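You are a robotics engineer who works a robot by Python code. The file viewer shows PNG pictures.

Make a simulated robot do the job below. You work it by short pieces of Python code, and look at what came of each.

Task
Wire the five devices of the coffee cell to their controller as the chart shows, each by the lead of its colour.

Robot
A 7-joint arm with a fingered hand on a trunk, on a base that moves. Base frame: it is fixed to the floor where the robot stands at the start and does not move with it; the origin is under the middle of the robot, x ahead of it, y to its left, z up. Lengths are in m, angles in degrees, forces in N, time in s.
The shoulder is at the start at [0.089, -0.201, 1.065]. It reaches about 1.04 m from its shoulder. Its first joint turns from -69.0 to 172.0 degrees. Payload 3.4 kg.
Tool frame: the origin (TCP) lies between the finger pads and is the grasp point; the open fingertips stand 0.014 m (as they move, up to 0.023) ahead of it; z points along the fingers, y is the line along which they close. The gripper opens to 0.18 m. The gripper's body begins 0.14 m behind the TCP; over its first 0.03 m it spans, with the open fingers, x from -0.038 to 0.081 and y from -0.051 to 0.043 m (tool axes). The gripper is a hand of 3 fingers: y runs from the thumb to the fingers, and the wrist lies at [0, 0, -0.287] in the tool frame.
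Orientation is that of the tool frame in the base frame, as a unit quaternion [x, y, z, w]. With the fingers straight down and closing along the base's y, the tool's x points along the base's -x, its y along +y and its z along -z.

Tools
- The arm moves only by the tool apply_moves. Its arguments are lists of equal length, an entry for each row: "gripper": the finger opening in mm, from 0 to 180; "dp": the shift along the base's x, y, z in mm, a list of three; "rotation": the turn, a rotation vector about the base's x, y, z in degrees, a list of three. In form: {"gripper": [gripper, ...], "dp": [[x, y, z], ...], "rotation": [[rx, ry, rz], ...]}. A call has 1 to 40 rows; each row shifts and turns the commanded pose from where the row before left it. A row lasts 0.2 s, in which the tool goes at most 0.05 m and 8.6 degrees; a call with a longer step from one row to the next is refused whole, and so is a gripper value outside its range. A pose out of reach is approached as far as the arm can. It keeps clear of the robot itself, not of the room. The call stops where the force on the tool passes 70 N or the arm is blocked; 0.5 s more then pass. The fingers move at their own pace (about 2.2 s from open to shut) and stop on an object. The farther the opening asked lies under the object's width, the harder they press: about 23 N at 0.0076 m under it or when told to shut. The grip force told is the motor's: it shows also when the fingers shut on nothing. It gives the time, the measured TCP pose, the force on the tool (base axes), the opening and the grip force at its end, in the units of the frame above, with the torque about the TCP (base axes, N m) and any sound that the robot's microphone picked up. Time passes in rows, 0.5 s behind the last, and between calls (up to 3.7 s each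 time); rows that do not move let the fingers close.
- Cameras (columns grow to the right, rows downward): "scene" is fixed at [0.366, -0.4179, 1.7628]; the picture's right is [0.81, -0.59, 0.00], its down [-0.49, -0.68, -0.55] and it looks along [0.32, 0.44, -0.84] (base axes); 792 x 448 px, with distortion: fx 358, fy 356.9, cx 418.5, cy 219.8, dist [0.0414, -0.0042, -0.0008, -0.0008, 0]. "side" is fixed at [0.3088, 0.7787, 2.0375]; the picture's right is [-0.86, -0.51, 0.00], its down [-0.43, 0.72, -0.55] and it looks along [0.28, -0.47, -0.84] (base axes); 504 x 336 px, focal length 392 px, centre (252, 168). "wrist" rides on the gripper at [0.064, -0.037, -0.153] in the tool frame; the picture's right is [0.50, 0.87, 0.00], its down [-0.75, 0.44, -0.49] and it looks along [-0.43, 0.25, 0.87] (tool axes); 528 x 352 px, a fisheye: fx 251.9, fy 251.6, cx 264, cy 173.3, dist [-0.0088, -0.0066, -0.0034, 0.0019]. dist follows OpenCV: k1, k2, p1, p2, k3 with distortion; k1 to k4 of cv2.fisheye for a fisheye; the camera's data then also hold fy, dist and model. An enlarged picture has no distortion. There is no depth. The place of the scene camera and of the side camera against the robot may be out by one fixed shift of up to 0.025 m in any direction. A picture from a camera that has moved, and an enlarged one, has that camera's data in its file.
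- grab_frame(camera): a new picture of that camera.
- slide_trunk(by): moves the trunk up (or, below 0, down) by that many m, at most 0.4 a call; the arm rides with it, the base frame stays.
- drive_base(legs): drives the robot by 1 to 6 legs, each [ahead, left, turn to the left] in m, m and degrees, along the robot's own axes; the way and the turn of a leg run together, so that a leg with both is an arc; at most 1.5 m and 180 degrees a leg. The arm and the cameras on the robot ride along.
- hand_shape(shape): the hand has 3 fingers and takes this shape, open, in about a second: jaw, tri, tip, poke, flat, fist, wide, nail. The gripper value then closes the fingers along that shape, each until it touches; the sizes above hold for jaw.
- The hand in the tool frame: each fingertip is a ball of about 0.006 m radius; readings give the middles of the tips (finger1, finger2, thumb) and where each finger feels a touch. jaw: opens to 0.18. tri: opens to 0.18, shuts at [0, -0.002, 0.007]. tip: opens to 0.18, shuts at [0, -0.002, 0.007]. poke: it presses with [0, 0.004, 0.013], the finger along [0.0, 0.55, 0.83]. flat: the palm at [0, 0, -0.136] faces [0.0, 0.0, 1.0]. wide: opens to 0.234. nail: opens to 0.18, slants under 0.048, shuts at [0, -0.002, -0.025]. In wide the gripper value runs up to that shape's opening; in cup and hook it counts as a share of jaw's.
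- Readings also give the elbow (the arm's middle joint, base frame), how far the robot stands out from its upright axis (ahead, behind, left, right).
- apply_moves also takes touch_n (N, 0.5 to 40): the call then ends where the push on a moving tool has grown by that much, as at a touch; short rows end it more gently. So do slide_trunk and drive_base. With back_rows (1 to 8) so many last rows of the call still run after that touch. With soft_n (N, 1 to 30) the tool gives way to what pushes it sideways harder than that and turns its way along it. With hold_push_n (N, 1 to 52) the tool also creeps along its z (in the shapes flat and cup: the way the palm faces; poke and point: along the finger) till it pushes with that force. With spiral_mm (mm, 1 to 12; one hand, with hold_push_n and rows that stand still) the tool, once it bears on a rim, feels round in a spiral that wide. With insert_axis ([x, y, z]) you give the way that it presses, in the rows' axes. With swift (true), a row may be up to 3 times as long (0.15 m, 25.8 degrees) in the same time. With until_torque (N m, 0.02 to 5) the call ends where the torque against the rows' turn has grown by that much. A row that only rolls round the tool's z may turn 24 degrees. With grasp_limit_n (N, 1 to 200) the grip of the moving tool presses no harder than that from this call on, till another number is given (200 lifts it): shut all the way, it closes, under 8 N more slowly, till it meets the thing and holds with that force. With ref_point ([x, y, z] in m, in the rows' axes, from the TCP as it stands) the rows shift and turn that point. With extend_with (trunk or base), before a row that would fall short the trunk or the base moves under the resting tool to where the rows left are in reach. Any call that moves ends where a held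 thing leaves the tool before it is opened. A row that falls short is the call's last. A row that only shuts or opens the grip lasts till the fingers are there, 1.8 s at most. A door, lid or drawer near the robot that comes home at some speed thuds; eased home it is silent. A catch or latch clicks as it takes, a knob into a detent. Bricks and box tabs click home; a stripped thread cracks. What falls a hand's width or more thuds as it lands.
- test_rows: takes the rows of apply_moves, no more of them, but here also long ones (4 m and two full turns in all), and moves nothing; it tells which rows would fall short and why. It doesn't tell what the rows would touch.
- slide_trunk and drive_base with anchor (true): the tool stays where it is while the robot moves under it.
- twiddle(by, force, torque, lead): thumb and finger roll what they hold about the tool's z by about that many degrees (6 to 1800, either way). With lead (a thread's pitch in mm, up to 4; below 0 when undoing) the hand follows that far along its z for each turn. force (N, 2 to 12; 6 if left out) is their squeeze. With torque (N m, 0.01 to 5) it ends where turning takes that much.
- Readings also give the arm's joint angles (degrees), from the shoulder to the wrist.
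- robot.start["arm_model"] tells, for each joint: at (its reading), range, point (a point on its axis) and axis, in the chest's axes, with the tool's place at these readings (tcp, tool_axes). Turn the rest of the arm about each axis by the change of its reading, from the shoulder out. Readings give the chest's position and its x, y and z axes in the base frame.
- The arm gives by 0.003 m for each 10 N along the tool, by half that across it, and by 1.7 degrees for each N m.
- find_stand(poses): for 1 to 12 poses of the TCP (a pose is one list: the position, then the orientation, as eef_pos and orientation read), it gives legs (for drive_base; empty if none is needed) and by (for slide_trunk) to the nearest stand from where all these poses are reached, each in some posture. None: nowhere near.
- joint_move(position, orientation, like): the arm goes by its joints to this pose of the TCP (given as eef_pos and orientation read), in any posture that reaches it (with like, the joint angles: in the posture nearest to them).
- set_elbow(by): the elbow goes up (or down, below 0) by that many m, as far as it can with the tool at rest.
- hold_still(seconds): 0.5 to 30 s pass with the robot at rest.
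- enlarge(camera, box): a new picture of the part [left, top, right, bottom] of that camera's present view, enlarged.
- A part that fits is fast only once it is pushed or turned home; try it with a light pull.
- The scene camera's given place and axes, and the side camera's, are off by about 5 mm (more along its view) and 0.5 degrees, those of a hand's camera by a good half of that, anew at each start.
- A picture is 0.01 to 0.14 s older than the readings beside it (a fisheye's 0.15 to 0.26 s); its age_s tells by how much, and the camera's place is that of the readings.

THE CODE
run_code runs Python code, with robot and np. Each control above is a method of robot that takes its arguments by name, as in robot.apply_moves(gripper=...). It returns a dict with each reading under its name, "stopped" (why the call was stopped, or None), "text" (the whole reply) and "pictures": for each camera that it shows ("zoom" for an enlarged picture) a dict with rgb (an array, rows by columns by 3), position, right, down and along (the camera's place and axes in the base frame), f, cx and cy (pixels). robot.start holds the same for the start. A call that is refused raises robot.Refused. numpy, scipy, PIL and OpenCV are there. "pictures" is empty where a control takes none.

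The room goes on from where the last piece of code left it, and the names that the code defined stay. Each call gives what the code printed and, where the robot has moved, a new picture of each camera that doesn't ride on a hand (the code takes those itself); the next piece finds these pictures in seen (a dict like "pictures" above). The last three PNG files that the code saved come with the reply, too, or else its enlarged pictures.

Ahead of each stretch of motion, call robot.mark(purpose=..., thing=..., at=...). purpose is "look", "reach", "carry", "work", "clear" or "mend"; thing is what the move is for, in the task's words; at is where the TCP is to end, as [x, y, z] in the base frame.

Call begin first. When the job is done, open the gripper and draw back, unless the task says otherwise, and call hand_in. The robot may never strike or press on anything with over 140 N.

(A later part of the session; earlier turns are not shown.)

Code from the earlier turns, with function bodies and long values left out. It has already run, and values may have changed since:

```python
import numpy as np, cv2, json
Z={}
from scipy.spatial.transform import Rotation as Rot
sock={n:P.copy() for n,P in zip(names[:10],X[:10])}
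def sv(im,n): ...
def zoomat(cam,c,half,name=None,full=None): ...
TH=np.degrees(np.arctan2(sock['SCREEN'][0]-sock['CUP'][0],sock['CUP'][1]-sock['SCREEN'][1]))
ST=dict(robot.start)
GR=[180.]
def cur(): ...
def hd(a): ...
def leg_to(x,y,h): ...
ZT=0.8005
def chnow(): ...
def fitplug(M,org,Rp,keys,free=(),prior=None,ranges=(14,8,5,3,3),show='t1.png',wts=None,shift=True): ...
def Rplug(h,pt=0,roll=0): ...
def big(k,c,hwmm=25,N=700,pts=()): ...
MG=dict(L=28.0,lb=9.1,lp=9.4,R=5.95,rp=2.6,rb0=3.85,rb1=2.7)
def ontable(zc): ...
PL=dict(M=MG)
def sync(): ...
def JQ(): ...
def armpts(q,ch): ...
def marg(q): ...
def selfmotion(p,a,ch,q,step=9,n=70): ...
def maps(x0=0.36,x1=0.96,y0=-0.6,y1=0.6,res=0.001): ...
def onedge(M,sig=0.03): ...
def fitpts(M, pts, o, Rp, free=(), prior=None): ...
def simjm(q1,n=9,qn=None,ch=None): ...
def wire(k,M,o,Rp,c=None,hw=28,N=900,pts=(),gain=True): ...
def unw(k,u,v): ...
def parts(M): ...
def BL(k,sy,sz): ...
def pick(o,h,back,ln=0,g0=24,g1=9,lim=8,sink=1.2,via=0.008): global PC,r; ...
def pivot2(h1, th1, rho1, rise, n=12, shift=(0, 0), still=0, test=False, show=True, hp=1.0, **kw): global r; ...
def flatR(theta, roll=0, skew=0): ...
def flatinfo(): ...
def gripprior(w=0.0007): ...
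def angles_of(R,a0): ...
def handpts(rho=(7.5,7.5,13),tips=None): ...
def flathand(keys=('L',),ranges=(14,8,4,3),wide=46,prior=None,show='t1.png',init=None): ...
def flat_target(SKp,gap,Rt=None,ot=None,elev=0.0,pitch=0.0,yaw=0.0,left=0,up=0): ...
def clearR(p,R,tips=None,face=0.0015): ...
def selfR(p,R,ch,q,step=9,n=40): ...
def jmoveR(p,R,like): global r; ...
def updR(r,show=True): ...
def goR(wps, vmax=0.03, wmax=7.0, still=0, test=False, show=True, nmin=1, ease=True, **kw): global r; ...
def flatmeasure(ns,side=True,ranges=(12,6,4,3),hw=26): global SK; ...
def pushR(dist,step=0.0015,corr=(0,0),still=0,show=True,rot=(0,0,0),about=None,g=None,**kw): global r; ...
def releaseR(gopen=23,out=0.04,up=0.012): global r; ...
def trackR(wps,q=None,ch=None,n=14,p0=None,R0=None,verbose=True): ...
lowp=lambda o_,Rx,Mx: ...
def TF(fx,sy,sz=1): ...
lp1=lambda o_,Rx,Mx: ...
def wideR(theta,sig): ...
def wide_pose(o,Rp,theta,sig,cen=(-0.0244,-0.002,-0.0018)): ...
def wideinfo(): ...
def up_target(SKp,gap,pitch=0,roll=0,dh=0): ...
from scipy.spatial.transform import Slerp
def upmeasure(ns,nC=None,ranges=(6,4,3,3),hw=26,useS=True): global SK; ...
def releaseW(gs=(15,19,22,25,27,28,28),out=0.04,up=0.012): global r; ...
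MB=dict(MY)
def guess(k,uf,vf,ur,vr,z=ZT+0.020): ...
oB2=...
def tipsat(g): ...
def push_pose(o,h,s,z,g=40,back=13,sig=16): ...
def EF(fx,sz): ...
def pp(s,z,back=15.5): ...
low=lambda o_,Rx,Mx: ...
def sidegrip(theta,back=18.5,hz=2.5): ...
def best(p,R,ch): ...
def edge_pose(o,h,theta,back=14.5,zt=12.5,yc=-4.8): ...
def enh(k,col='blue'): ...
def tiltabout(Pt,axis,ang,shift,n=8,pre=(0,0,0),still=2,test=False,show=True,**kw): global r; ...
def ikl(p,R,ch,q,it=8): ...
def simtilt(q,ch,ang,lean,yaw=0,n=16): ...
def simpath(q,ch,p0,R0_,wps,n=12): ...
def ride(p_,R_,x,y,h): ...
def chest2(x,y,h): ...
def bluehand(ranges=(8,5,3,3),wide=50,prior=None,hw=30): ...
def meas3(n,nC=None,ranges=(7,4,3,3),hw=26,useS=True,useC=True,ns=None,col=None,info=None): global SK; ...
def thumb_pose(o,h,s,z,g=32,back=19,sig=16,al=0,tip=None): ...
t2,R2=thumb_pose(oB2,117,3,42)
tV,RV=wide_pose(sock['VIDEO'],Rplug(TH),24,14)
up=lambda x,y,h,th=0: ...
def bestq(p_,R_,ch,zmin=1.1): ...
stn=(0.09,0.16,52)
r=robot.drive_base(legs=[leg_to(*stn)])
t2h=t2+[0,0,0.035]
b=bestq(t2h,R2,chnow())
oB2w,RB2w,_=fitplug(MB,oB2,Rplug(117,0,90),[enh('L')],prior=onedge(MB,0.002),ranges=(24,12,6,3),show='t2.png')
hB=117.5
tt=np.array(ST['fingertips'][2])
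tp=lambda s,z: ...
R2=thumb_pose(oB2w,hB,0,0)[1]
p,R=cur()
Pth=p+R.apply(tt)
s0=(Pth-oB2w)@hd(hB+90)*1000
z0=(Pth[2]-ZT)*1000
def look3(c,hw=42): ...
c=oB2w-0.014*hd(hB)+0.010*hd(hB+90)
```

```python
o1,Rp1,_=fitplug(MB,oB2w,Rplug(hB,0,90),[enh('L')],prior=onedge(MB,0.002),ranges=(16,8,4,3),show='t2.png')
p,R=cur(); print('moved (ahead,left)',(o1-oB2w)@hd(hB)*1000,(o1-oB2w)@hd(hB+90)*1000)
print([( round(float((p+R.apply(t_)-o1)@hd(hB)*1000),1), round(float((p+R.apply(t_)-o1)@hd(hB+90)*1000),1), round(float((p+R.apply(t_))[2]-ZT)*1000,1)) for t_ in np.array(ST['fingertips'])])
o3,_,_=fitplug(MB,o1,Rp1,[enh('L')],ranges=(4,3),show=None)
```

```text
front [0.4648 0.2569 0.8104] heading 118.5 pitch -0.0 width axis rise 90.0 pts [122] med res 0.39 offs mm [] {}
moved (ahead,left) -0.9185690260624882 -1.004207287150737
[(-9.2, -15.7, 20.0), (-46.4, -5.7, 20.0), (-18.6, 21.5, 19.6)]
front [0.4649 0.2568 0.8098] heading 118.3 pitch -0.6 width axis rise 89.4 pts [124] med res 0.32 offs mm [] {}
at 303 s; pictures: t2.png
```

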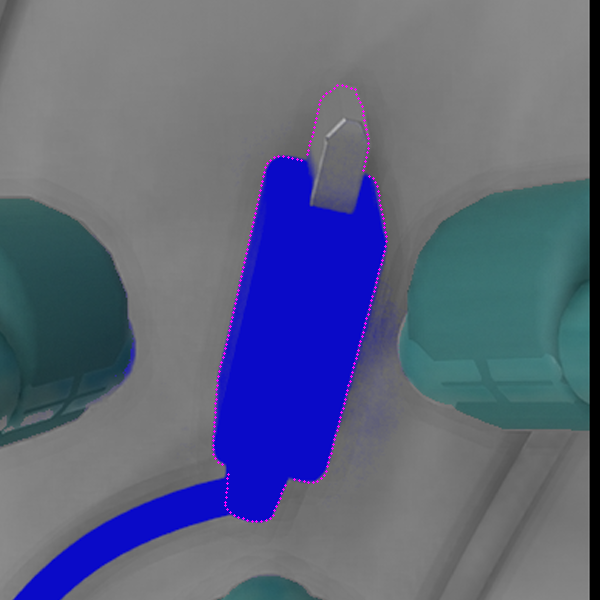

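```python
oB2w=o1; hB=118.4; R2=cur()[1]
def tpp(s,z,back=18.6):
    P=oB2w-back/1000*hd(hB)+s/1000*hd(hB+90); P[2]=ZT+z/1000; return P-R2.apply(tt)
robot.mark(purpose='work',thing='roll the blue plug flat for its socket',at=[float(x) for x in tpp(-15,20)])
goR([(tpp(s,z),R2,None) for s,z in ((13,20.8),(7.3,23.2),(2,24.5),(-3.1,24.6),(-7.7,23.7),(-11.8,22),(-15.3,20.2))],vmax=0.004,ease=False,still=2)
c=oB2w-0.016*hd(hB)-0.012*hd(hB+90); look3(c)
```

```text
stopped: None
clock: 305.3
eef_pos: [0.5092, 0.2536, 0.8295]
ft_force: [-0.6, 0.0, 0.4]
mean force: [-0.43, 0.08, -0.35]
moment: [0.03, -0.02, -0.02]
opening: 0.0309
grasp_force: 0.1
fingertips: [[0.0194, 0.0107, 0.007], [-0.0191, 0.0116, 0.0069], [-0.0001, -0.0223, 0.0073]]
joint angles: [-52.0, 133.8, 13.7, 125.1, -95.4, 37.9, -74.2]
elbow: [0.6311, 0.0768, 1.4003]
robot x, y, heading: [0.0942, 0.1577, 52.5]
B over bench 0.319 A 0.319
sync: moved [-0.7 -1.9 -1.4] deg 0.14
at 305 s; pictures: scene, side, t1.png
```

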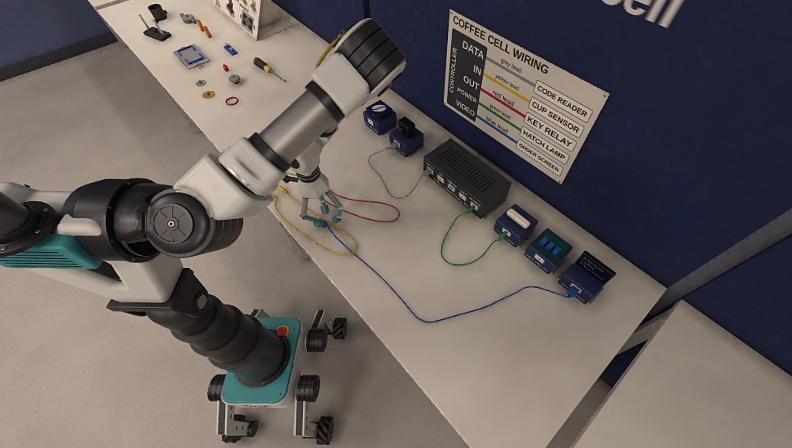

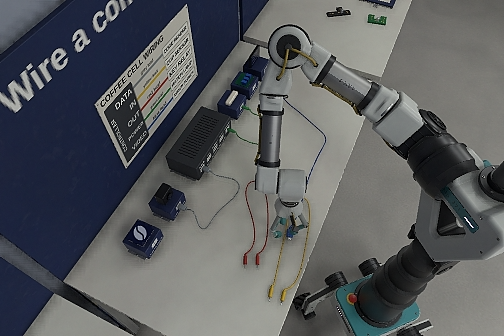

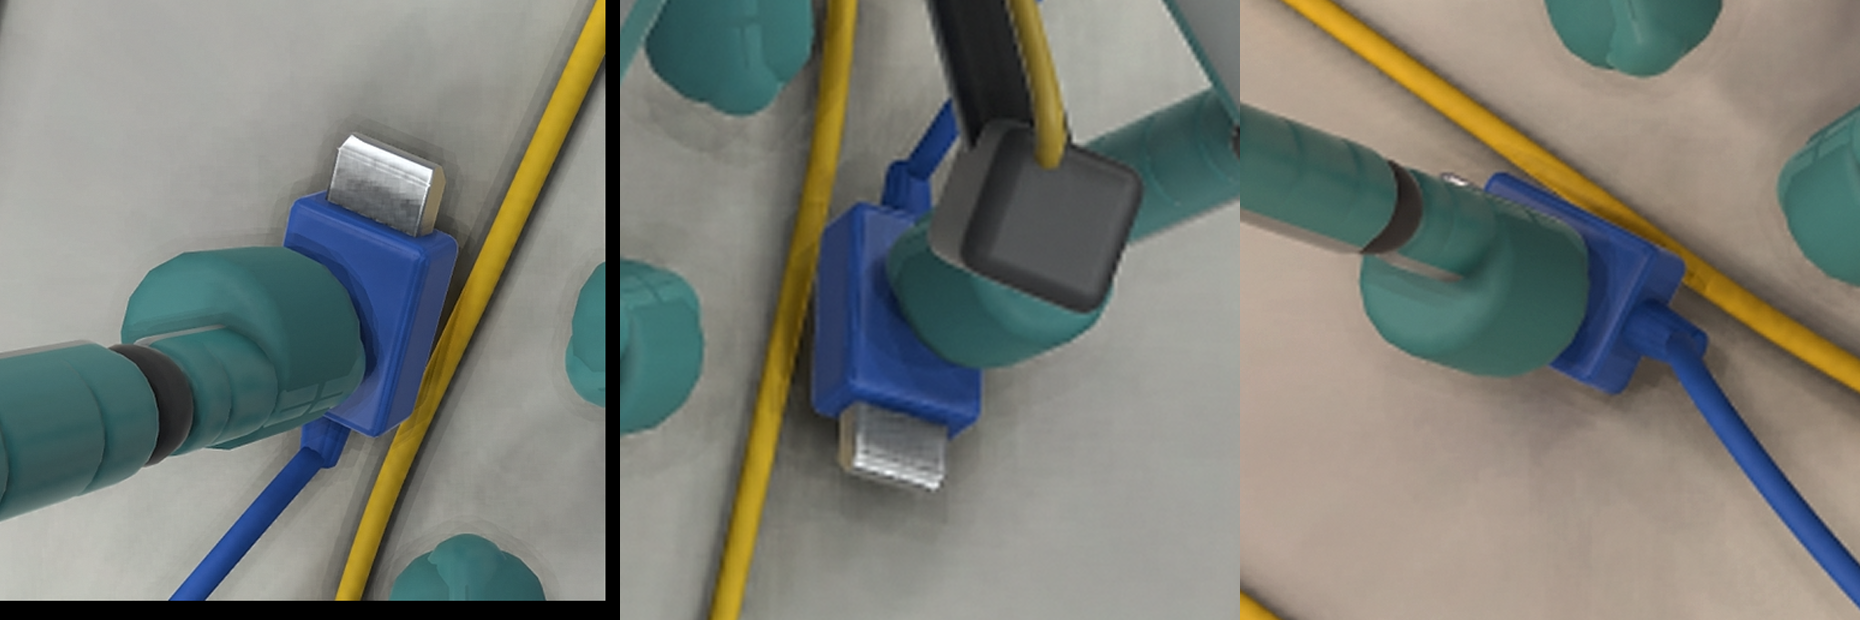

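```python
# rolled to the right: the face that was on the left is now on top; Rplug roll 180 is flat
og=oB2w-0.014*hd(hB+90); og[2]=ZT+0.009
def TB(fx,sy): return lambda M:np.array([-M['rr'] if fx==0 else -M['L']+M['rr'],sy*(M['W']/2-M['rr']),-M['T']/2])
pts=[unw('L',309,206)+(TB(0,-1),),unw('L',419,245)+(TB(0,1),),unw('L',368,422)+(TB(1,1),),unw('L',339,149)+(BL(1,-1,-1),),unw('L',430,182)+(BL(1,1,-1),),unw('L',446,182)+(BL(1,1,1),)]
o1,Rp1,_=fitpts(MB,pts,og,Rplug(hB,0,160),prior=low)
o1,Rp1,_=fitplug(MB,o1,Rp1,[enh('L')],ranges=(5,3,3),show='t2.png'); print(Rp1.as_euler('ZYX',degrees=True),'lowest',low(o1,Rp1,MB)[0]*0.4)
p,R=cur(); print('thumb in plug frame',Rp1.inv().apply(p+R.apply(tt)-o1)*1000,'height',(p+R.apply(tt))[2]-ZT,(o1-oB2w)@hd(hB+90))
sv(wire('L',MB,o1,Rp1,hw=32),'t1.png')
```

```text
res 2.6 {}
front [0.4817 0.2648 0.8127] heading 113.0 pitch -29.5 width axis rise 20.7 pts [82] med res 0.44 offs mm [] {}
[113.0328  29.5234 155.9918] lowest 4.584253704457253
thumb in plug frame [-19.7062  -2.9291   0.7157] height 0.02032022170693859 -0.018704938584511367
at 305 s; pictures: t2.png, t1.png
```

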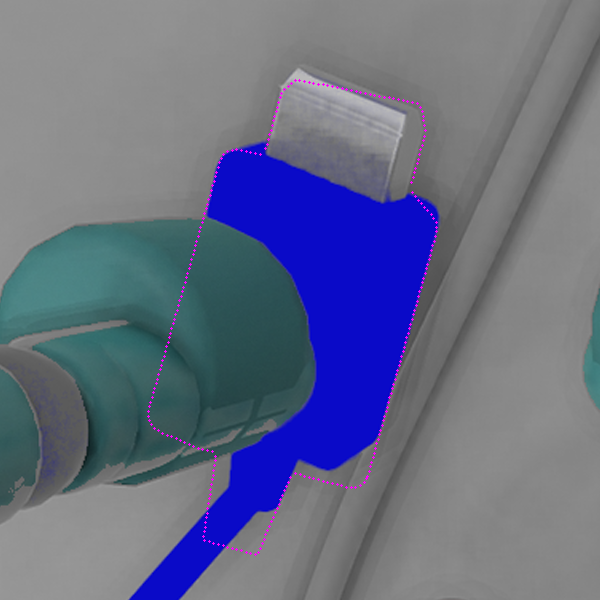

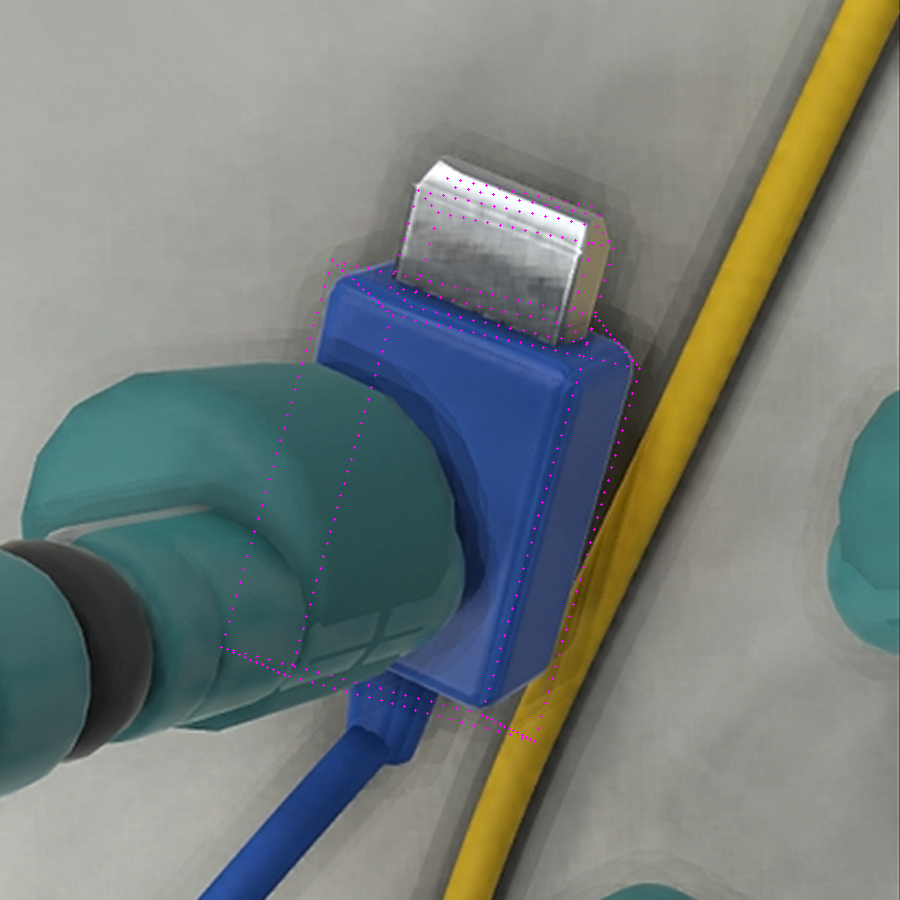

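```python
pts=[unw('L',345,301)+(TB(0,-1),),unw('L',561,376)+(TB(0,1),),unw('L',478,692)+(TB(1,1),),unw('L',416,184)+(BL(1,-1,-1),),unw('L',580,249)+(BL(1,1,-1),),unw('L',612,249)+(BL(1,1,1),),
     unw('L',397,280)+(BL(0,-1,-1),),unw('L',556,343)+(BL(0,1,-1),)]
pri=lambda o_,Rx,Mx:low(o_,Rx,Mx)+[Rx.apply([1,0,0])[2]/0.02]
o1,Rp1,_=fitpts(MB,pts,og,Rplug(hB,0,160),prior=pri); print(Rp1.as_euler('ZYX',degrees=True))
o1,Rp1,_=fitplug(MB,o1,Rp1,[enh('L')],ranges=(3,3),prior=pri,show=None); print(Rp1.as_euler('ZYX',degrees=True),'lowest',low(o1,Rp1,MB)[0]*0.4)
p,R=cur(); print('thumb in plug frame',Rp1.inv().apply(p+R.apply(tt)-o1)*1000,'height',(p+R.apply(tt))[2]-ZT,(o1-oB2w)@hd(hB+90))
sv(np.hstack([wire(k,MB,o1,Rp1,hw=30,N=620) for k in ('L','LS','LC')]),'t1.png')
Z['LS']=zoomat('side',o1-0.08*hd(hB),50); Z['LC']=zoomat('scene',o1-0.08*hd(hB),50); sv(np.hstack([wire(k,None,o1,Rp1,c=o1-0.08*hd(hB),hw=130,N=800) for k in ('LS','LC')]),'t2.png')
```

```text
res 1.7 {}
[116.6719   0.1426 157.0973]
front [0.4819 0.2647 0.8101] heading 115.4 pitch 0.2 width axis rise 28.2 pts [97] med res 0.37 offs mm [] {}
[115.3755  -0.2044 151.8383] lowest 0.03714719117520193
thumb in plug frame [-17.7552   2.2825 -11.0655] height 0.02032022170693859 -0.018786445993766478
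at 305 s; pictures: t1.png, t2.png
```

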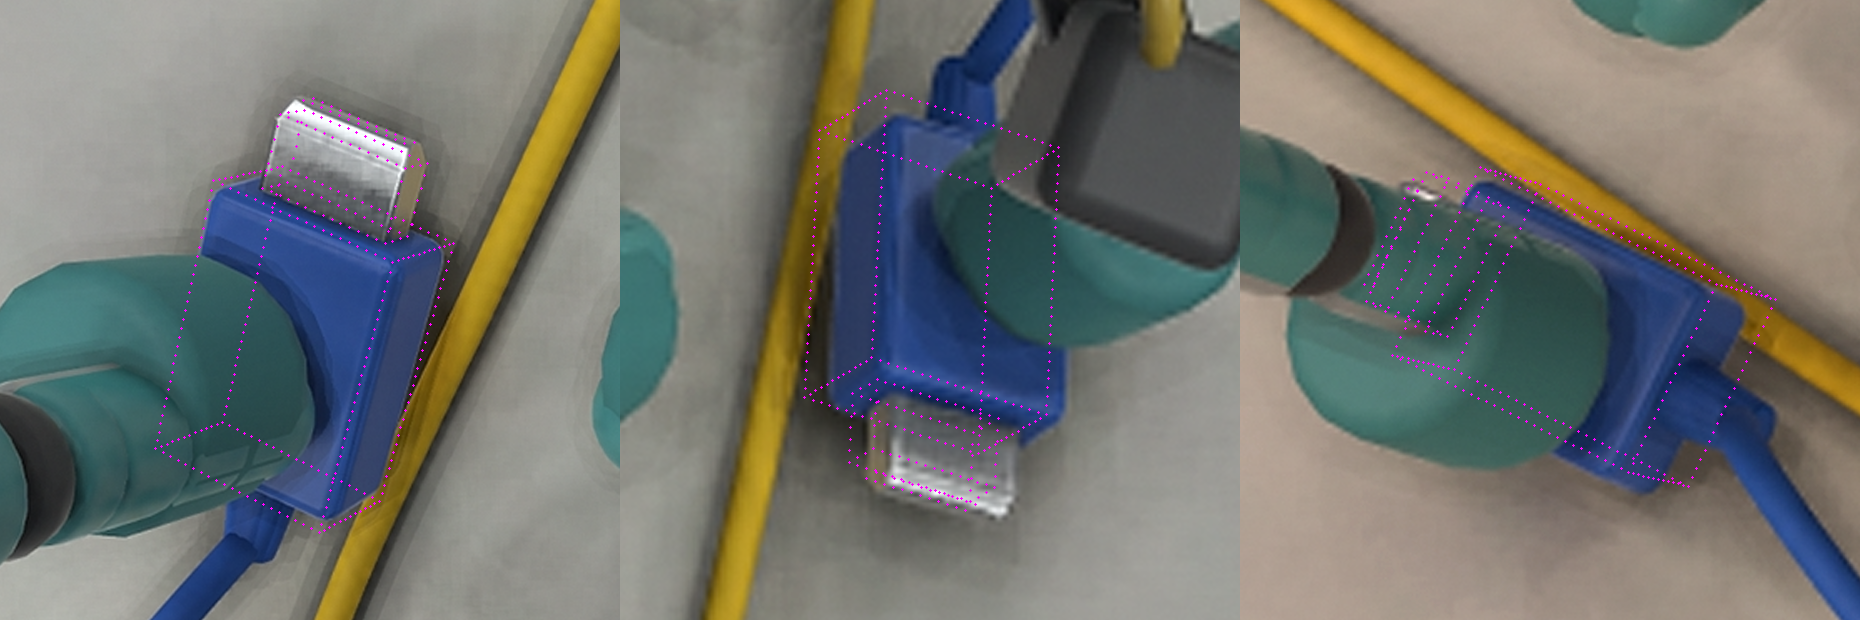

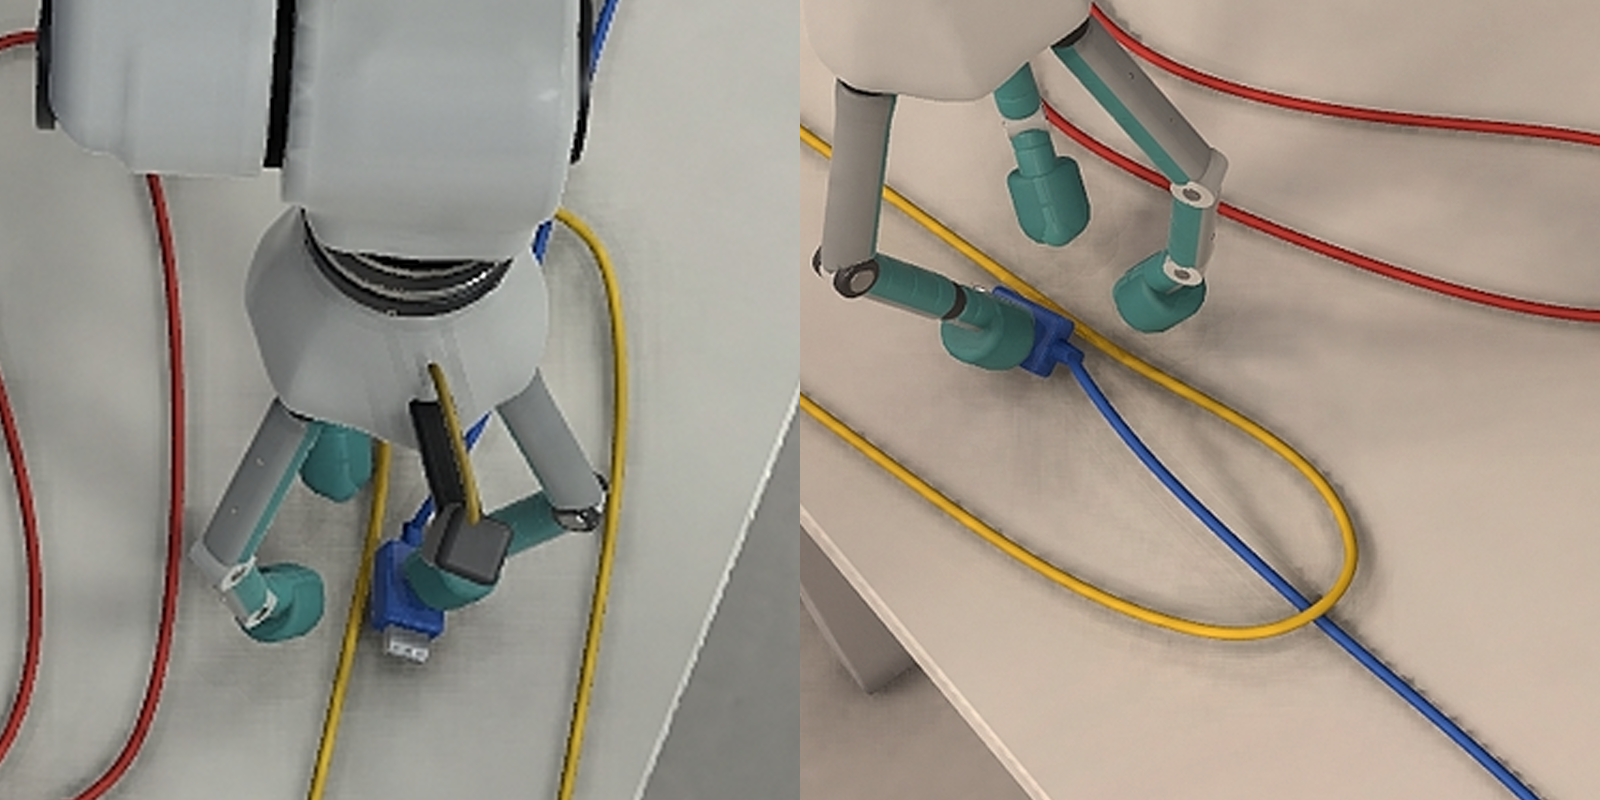

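```python
p,R=cur(); nl=hd(hB+90)
goR([(p+[0,0,-0.0016],R,None),(p+0.004*nl+[0,0,-0.0026],R,None),(p+0.009*nl+[0,0,-0.003],R,None)],vmax=0.0025,ease=False,still=0)
robot.mark(purpose='clear',thing='second blue lead plug',at=[float(x) for x in p+0.009*nl+[0,0,0.016]])
r=robot.apply_moves(gripper=[GR[0]]*6,dp=[[0,0,1.5],[0,0,2],[0,0,3],[0,0,5],[0,0,7],[0,0,0]],rotation=[[0,0,0]]*6); updR(r)
c=oB2w-0.016*hd(hB)-0.006*hd(hB+90); look3(c)
```

```text
stopped: None
clock: 306.7
eef_pos: [0.502, 0.2481, 0.8256]
ft_force: [-0.2, 0.4, 1.0]
moment: [-0.02, 0.01, 0.01]
opening: 0.031
grasp_force: 0.1
fingertips: [[0.0194, 0.0107, 0.007], [-0.0191, 0.0116, 0.0069], [-0.0001, -0.0223, 0.0073]]
touch: [-, -, [0.0016, -0.0187, 0.0118]]
joint angles: [-52.8, 134.1, 14.0, 126.2, -97.6, 37.8, -71.4]
elbow: [0.6294, 0.0835, 1.399]
robot x, y, heading: [0.0942, 0.1577, 52.5]
B over bench 0.315 A 0.315
stopped: None
clock: 308.0
eef_pos: [0.5006, 0.2473, 0.8432]
ft_force: [-0.2, -0.3, 0.3]
moment: [0.01, -0.01, 0.04]
opening: 0.031
grasp_force: 0.1
fingertips: [[0.0194, 0.0107, 0.007], [-0.0191, 0.0116, 0.0069], [-0.0001, -0.0223, 0.0073]]
joint angles: [-49.2, 133.3, 13.1, 127.6, -95.0, 39.1, -73.7]
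elbow: [0.6266, 0.0685, 1.4133]
robot x, y, heading: [0.0942, 0.1577, 52.5]
B over bench 0.333 A 0.333
sync: moved [-0.4  0.3 -0.2] deg 0.22
at 308 s; pictures: scene, side, t1.png
```

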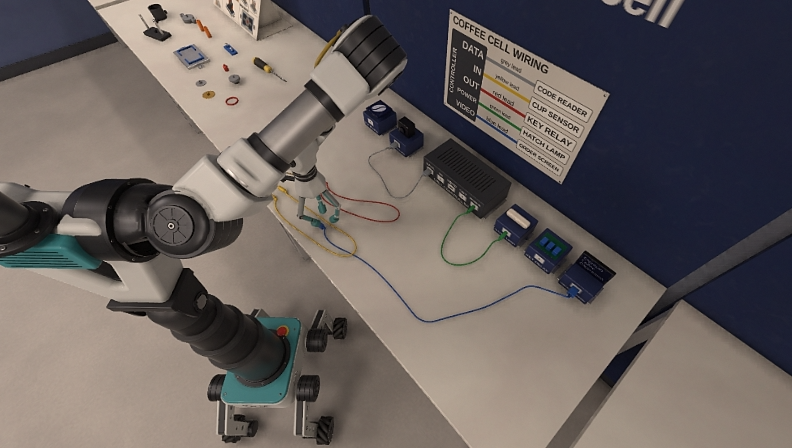

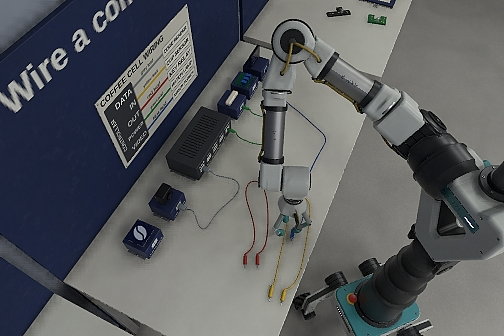

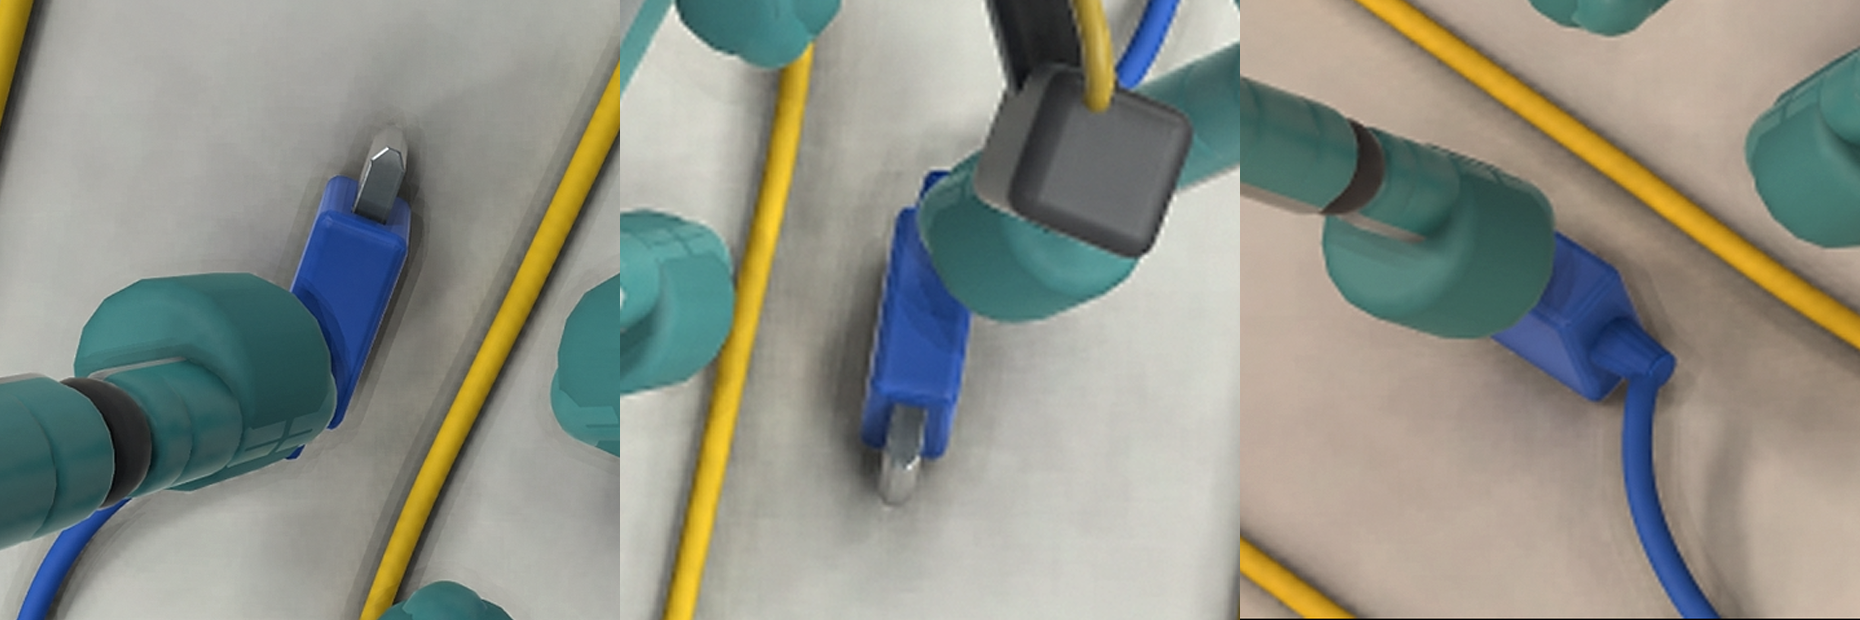

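```python
c=np.array([0.62,0.27,0.803]); Z['LS']=zoomat('side',c,75); Z['LC']=zoomat('scene',c,80)
sv(np.hstack([wire(k,None,c,R2,c=c,hw=230,N=900) for k in ('LS','LC')]),'t2.png')
cr=np.array([0.55,0.395,0.806]); Z['rs']=zoomat('side',cr,16); Z['rc']=zoomat('scene',cr,16)
sv(np.hstack([wire(k,None,cr,R2,c=cr,hw=52,N=800) for k in ('rs','rc')]),'t1.png')
print(MG)
```

```text
{'L': 28.0, 'lb': 9.1, 'lp': 9.4, 'R': 5.95, 'rp': 2.6, 'rb0': 3.85, 'rb1': 2.7}
at 308 s; pictures: t2.png, t1.png
```

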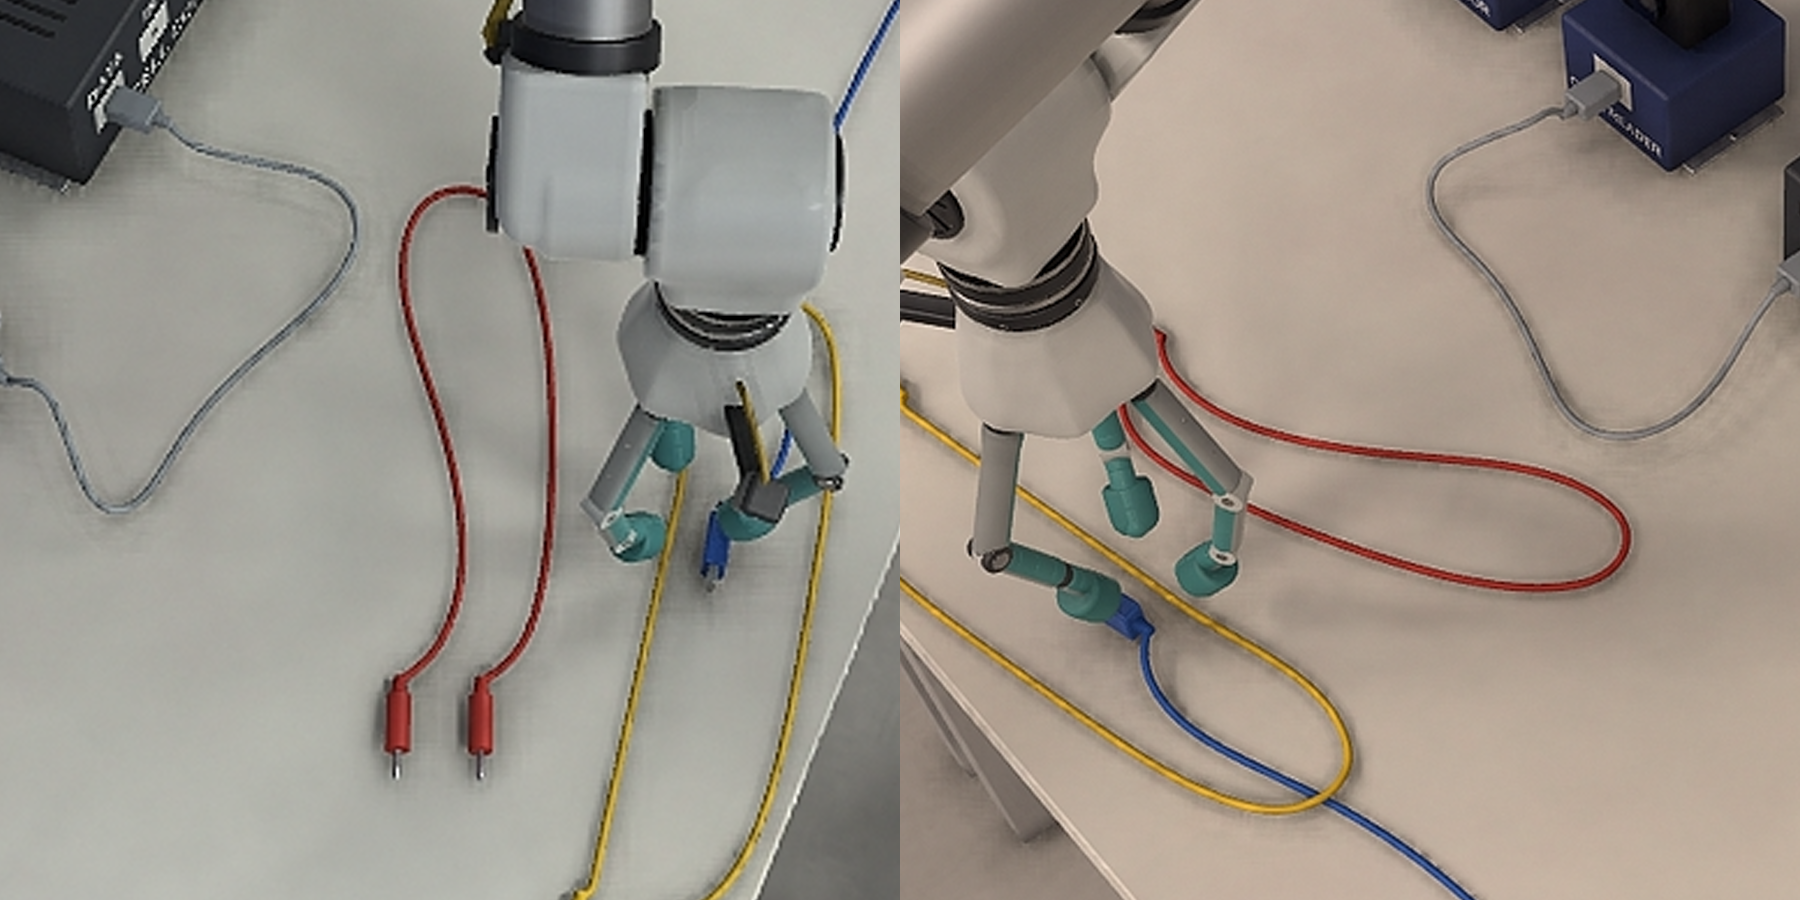

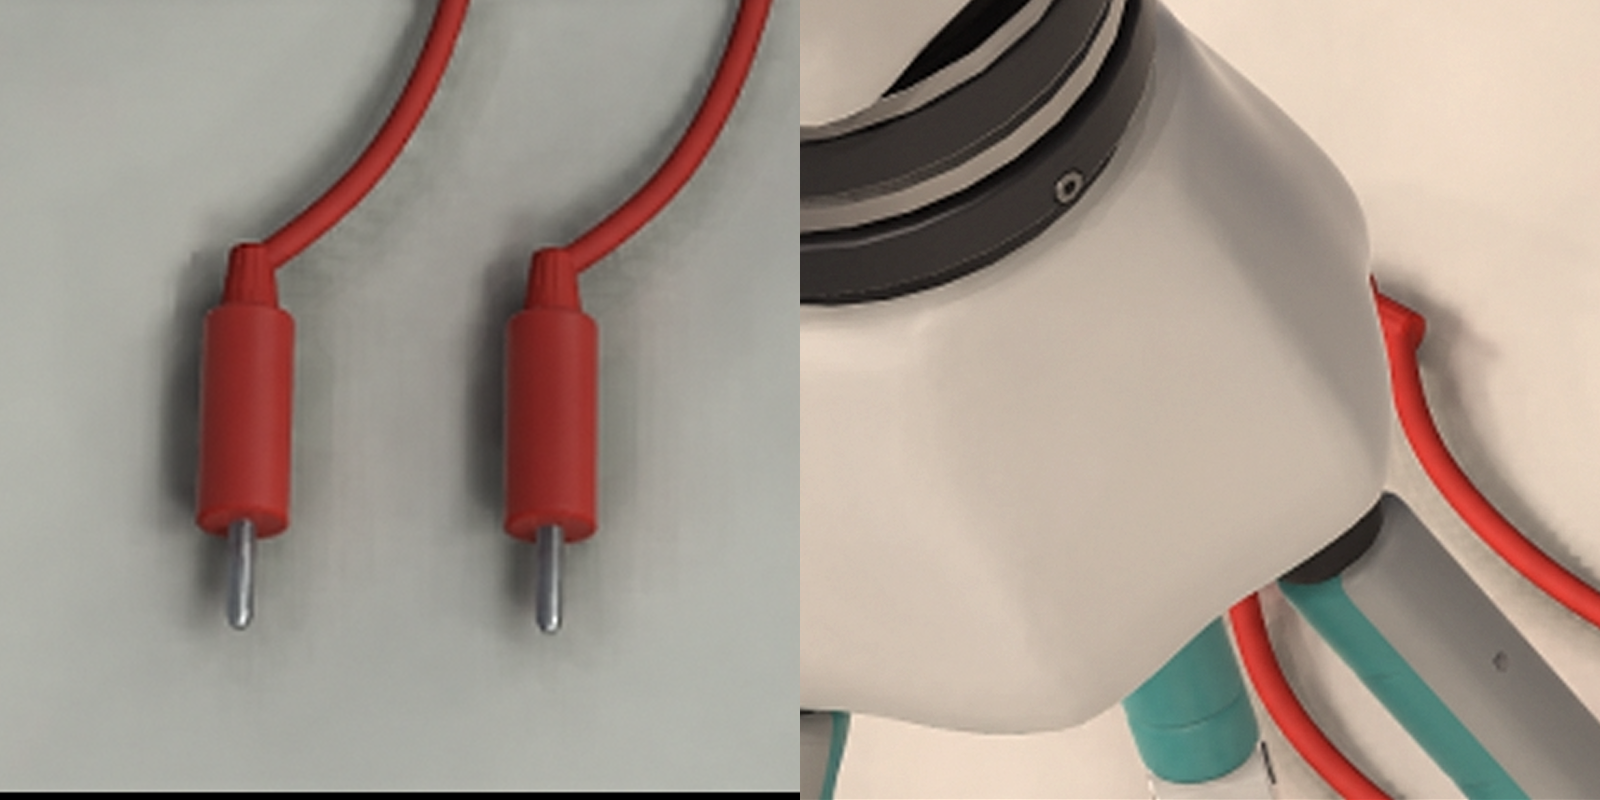

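```python
MR=dict(MG); MR.update(lp=14.0,rp=1.75)
wire('rs',None,cr,R2,c=cr,hw=52,N=800); RED=[]
for uf,vf,ur,vr in ((243,524,250,315),(551,526,553,320)):
    o,h=guess('rs',uf,vf,ur,vr,z=ZT+0.006); o[2]=ZT+0.006
    o,Rp,M_=fitplug(MR,o,Rplug(h),['rs'],free=('lp','rp','L','R'),prior=ontable(ZT+0.006),ranges=(6,4,3),show='t1.png'); RED.append((o,Rp.as_euler('ZYX',degrees=True)[0]))
def trip_pose(o,h,back=29,theta=0,z=None,lat=0.5,pitch=0,roll=0):
    Rp=Rplug(h,pitch,roll); R=Rp*wideR(theta,150).inv(); return np.array(o,float)+Rp.apply([-back/1000,lat/1000,0])-R.apply([0,0,0.006]),R
tips3=np.array([[10.5,5.2,5.5],[-10.5,5.2,5.5],[0,-12.8,6]])/1000
for n in ('RELAY','OUT'):
    for th in (0,4,8): print(n,th,clearR(*trip_pose(sock[n],TH,29.5,th),tips=tips3))
p,R=cur(); tR1,RR1=trip_pose(RED[0][0],RED[0][1]); tR2,RR2=trip_pose(RED[1][0],RED[1][1]); sl=Slerp([0,1],Rot.concatenate([R,RR1])); print(np.degrees((RR1*R.inv()).as_rotvec()))
tRL,RRL=trip_pose(sock['RELAY'],TH); tOU,ROU=trip_pose(sock['OUT'],TH,theta=6)
for a in simpath(JQ(),chnow(),p,R,[(tR1+[0,0,0.03],RR1),(tR1,RR1),(tRL,RRL),(tR2,RR2),(tOU,ROU)],n=16): print(a)
```

```text
front [0.5587 0.42   0.8065] heading 119.7 pitch -0.0  pts [65] med res 0.11 offs mm [] {'lp': np.float64(13.76), 'rp': np.float64(1.1), 'L': np.float64(28.05), 'R': np.float64(5.84)}
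front [0.5244 0.4001 0.8065] heading 119.9 pitch -0.0  pts [66] med res 0.14 offs mm [] {'lp': np.float64(13.68), 'rp': np.float64(1.14), 'L': np.float64(28.08), 'R': np.float64(5.85)}
RELAY 0 {'RELAY': (4.7, 2), 'table': 43.6, 'palm': 186.0, 'wrist': 202.0}
RELAY 4 {'RELAY': (7.0, 2), 'table': 42.4, 'palm': 181.8, 'wrist': 201.5}
RELAY 8 {'RELAY': (9.1, 2), 'table': 40.8, 'palm': 177.0, 'wrist': 200.0}
OUT 0 {'CTRL': (-1.1, 2), 'table': 43.6, 'palm': 185.9, 'wrist': 201.9}
OUT 4 {'CTRL': (2.1, 2), 'table': 42.4, 'palm': 181.8, 'wrist': 201.4}
OUT 8 {'CTRL': (4.9, 2), 'table': 40.8, 'palm': 176.9, 'wrist': 199.9}
[   0.0264    0.0977 -131.4962]
(array([-59., 146.,  20., 101., -65.,  38.,  31.]), 1, 7, np.float64(0.329), np.float64(0.0))
(array([-63., 147.,  20.,  99., -66.,  36.,  32.]), 0, 0, np.float64(0.299), np.float64(0.0))
(array([  4.,  99., -73.,  43., -23.,  59.,  31.]), 4, 13, np.float64(0.301), np.float64(0.0))
(array([-62., 147.,  21., 105., -74.,  35.,  42.]), 0, 14, np.float64(0.299), np.float64(0.0))
(array([-23., 110., -26.,  79., -56.,  42.,  82.]), 4, 4, np.float64(0.302), np.float64(0.0))
at 308 s; pictures: t1.png
```

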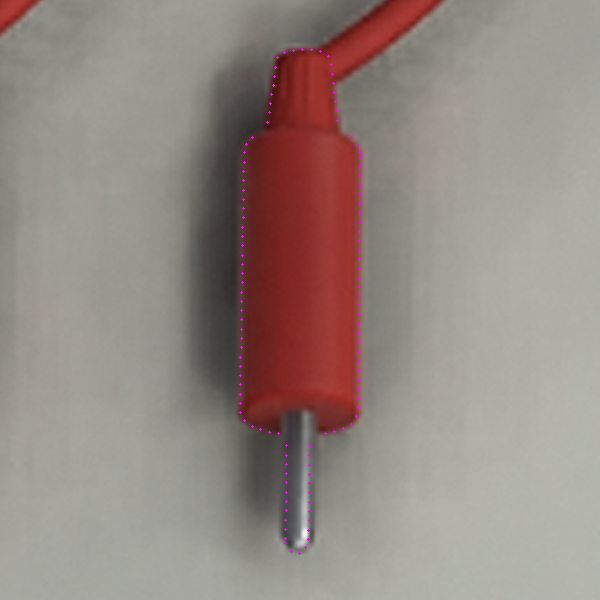

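```python
MR.update(lp=14.0,rp=1.7)
S=selfR(tR1,RR1,chnow(),[-63,147,20,99,-66,36,32],step=10,n=8)
for s in S: print(s[0].round(0),round(s[1]),round(s[2],2))
wps=[(p+[0.005,0.02,0.018],sl(0.12),28),(tR1+[0,-0.01,0.045],sl(0.93),24),(tR1+[0,0,0.028],RR1,24)]
goR(wps+[(tR1,RR1,24)],test=True)
for stn in [(0.094,0.158,52.5),(0.09,0.22,55),(0.11,0.22,62),(0.1,0.2,70)]:
    ch=chest2(*stn); print(stn,[None if b is None else (round(b[1]),b[0].round(0)[[0,1,3]].tolist()) for b in [bestq(t_,R_,ch) for t_,R_ in ((tR1,RR1),(tRL,RRL),(tOU,ROU))]])
```

```text
[-65. 144.  26.  99. -71.  40.  35.] 1 1.37
23 every row is in reach
(0.094, 0.158, 52.5) [(1, [-63.0, 146.0, 99.0]), (45, [-18.0, 102.0, 47.0]), (53, [40.0, 94.0, 78.0])]
(0.09, 0.22, 55) [(8, [-57.0, 139.0, 108.0]), (30, [-34.0, 96.0, 32.0]), (45, [69.0, 102.0, 77.0])]
(0.11, 0.22, 62) [(14, [-52.0, 131.0, 114.0]), (39, [-15.0, 98.0, 47.0]), (35, [53.0, 112.0, 83.0])]
(0.1, 0.2, 70) [(22, [-44.0, 120.0, 115.0]), (23, [129.0, 123.0, 25.0]), (29, [36.0, 118.0, 85.0])]
at 308 s; pictures: scene, side
```

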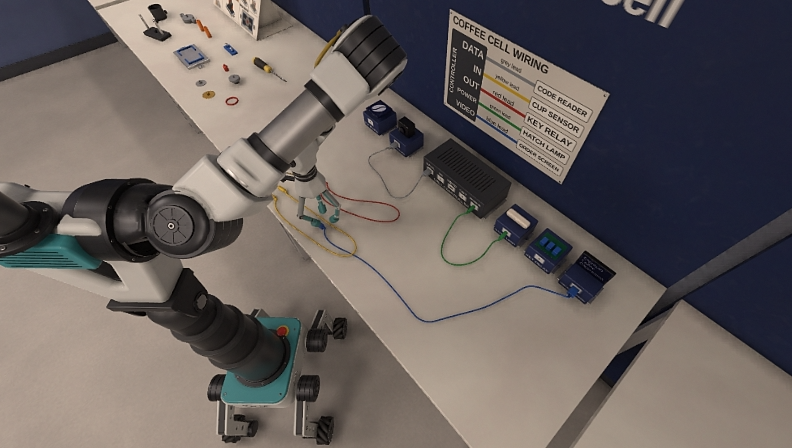

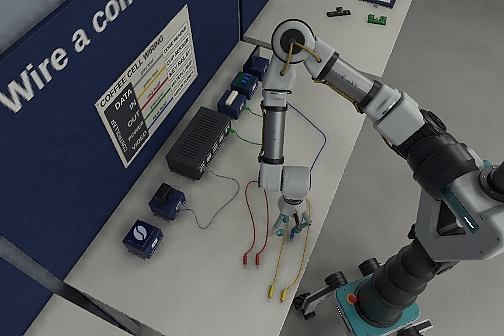

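```python
Y1=(np.array([0.438,0.467,0.8065]),105); Y2=(np.array([0.402,0.458,0.8065]),105)
T=[(tR1,RR1),(tRL,RRL),(tOU,ROU),trip_pose(*Y1),trip_pose(*Y2),trip_pose(sock['IN'],TH,theta=6),trip_pose(sock['CUP'],TH),(t2,R2),(tV,RV)]
print('R1 RELAY OUT Y1 Y2 IN CUP B2 VIDEO')
for stn in [(0.12,0.22,65),(0.14,0.22,72),(0.14,0.26,72),(0.15,0.24,80),(0.13,0.32,75),(0.10,0.36,60)]:
    ch=chest2(*stn); print(stn,[None if b is None else round(b[1]) for b in [bestq(t_,R_,ch) for t_,R_ in T]])
```

```text
R1 RELAY OUT Y1 Y2 IN CUP B2 VIDEO
(0.12, 0.22, 65) [16, 26, 30, 3, None, 37, 5, None, 27]
(0.14, 0.22, 72) [21, 19, 24, 6, 1, 27, 15, None, 23]
(0.14, 0.26, 72) [17, 16, 24, 5, 2, 25, 21, None, 23]
(0.15, 0.24, 80) [15, 13, 21, 8, 3, 21, 47, None, 25]
(0.13, 0.32, 75) [13, None, 26, 1, None, 23, 51, None, 13]
(0.1, 0.36, 60) [20, None, 32, 7, 2, 34, 15, 2, 27]
at 308 s; pictures: none, as the robot has not moved
```

```python
robot.mark(purpose='reach',thing='red lead plug',at=[float(x) for x in tR1])
r=robot.drive_base(legs=[leg_to(0.12,0.22,65)]); updR(r,False); print(r['stopped'],r['robot x, y, heading'],cur()[0])
p,R=cur(); sl=Slerp([0,1],Rot.concatenate([R,RR1])); tp_=tR1+[0,0,0.022]
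wps=[((p+tp_)/2+[0,0,0.012],sl(0.55),27),(tp_+[0,0,0.008],sl(0.96),23),(tp_,RR1,23)]
print(simpath(JQ(),chnow(),p,R,[(a,b) for a,b,_ in wps]))
goR(wps,vmax=0.02,wmax=7.8,still=2)
def seeround(M,o,h,col,ranges=(20,10,5,3),free=(),hw=40):
    sync(); Z['L']=zoomat('wrist',o-0.012*hd(h),55)
    o,Rp,M_=fitplug(M,o,Rplug(h),[enh('L',col)],prior=ontable(ZT+0.006),ranges=ranges,free=free,show=None); h=Rp.as_euler('ZYX',degrees=True)[0]
    p,R=cur(); setPL_=(R.inv().apply(o-p),R.inv()*Rp); PL['M']=M; PL['o'],PL['R']=setPL_; sv(big('L',o-0.014*hd(h),hw,900),'t1.png'); return o,h
oR,hR=seeround(MR,*RED[0],'red',free=('L','R'))
w=robot.grab_frame(camera='wrist')['pictures']['wrist']; sv(cv2.resize(w['rgb'],None,fx=2,fy=2,interpolation=cv2.INTER_CUBIC),'t2.png')
```

```text
B over bench 0.332 A 0.332
None [0.1186, 0.22, 64.5] [0.5001 0.3936 0.8443]
[(array([-45., 126.,  10., 123., -90.,  42.,  -8.]), 15, 6, np.float64(0.331), np.float64(0.0)), (array([-44., 123.,   7., 119., -87.,  42.,  42.]), 21, 4, np.float64(0.329), np.float64(0.0)), (array([-45., 124.,   7., 118., -88.,  41.,  48.]), 21, 1, np.float64(0.321), np.float64(0.0))]
stopped: None
clock: 314.3
eef_pos: [0.571, 0.3945, 0.8338]
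ft_force: [-0.3, 0.1, 0.3]
mean force: [-0.32, 0.24, -0.43]
moment: [0.02, -0.02, -0.01]
opening: 0.0227
grasp_force: 0.1
fingertips: [[0.0155, 0.0094, 0.0068], [-0.015, 0.0094, 0.0074], [0.0004, -0.0178, 0.0078]]
joint angles: [-45.0, 124.4, 6.9, 119.1, -87.9, 40.8, 49.6]
elbow: [0.6736, 0.19, 1.394]
robot x, y, heading: [0.1182, 0.22, 64.5]
B over bench 0.323 A 0.323
sync: moved [-0.8  0.2 -0.5] deg 0.25
front [0.5623 0.4211 0.8065] heading 119.2 pitch -0.0  pts [75] med res 0.24 offs mm [] {'L': np.float64(27.93), 'R': np.float64(6.05)}
at 314 s; pictures: scene, side, t1.png, t2.png
```

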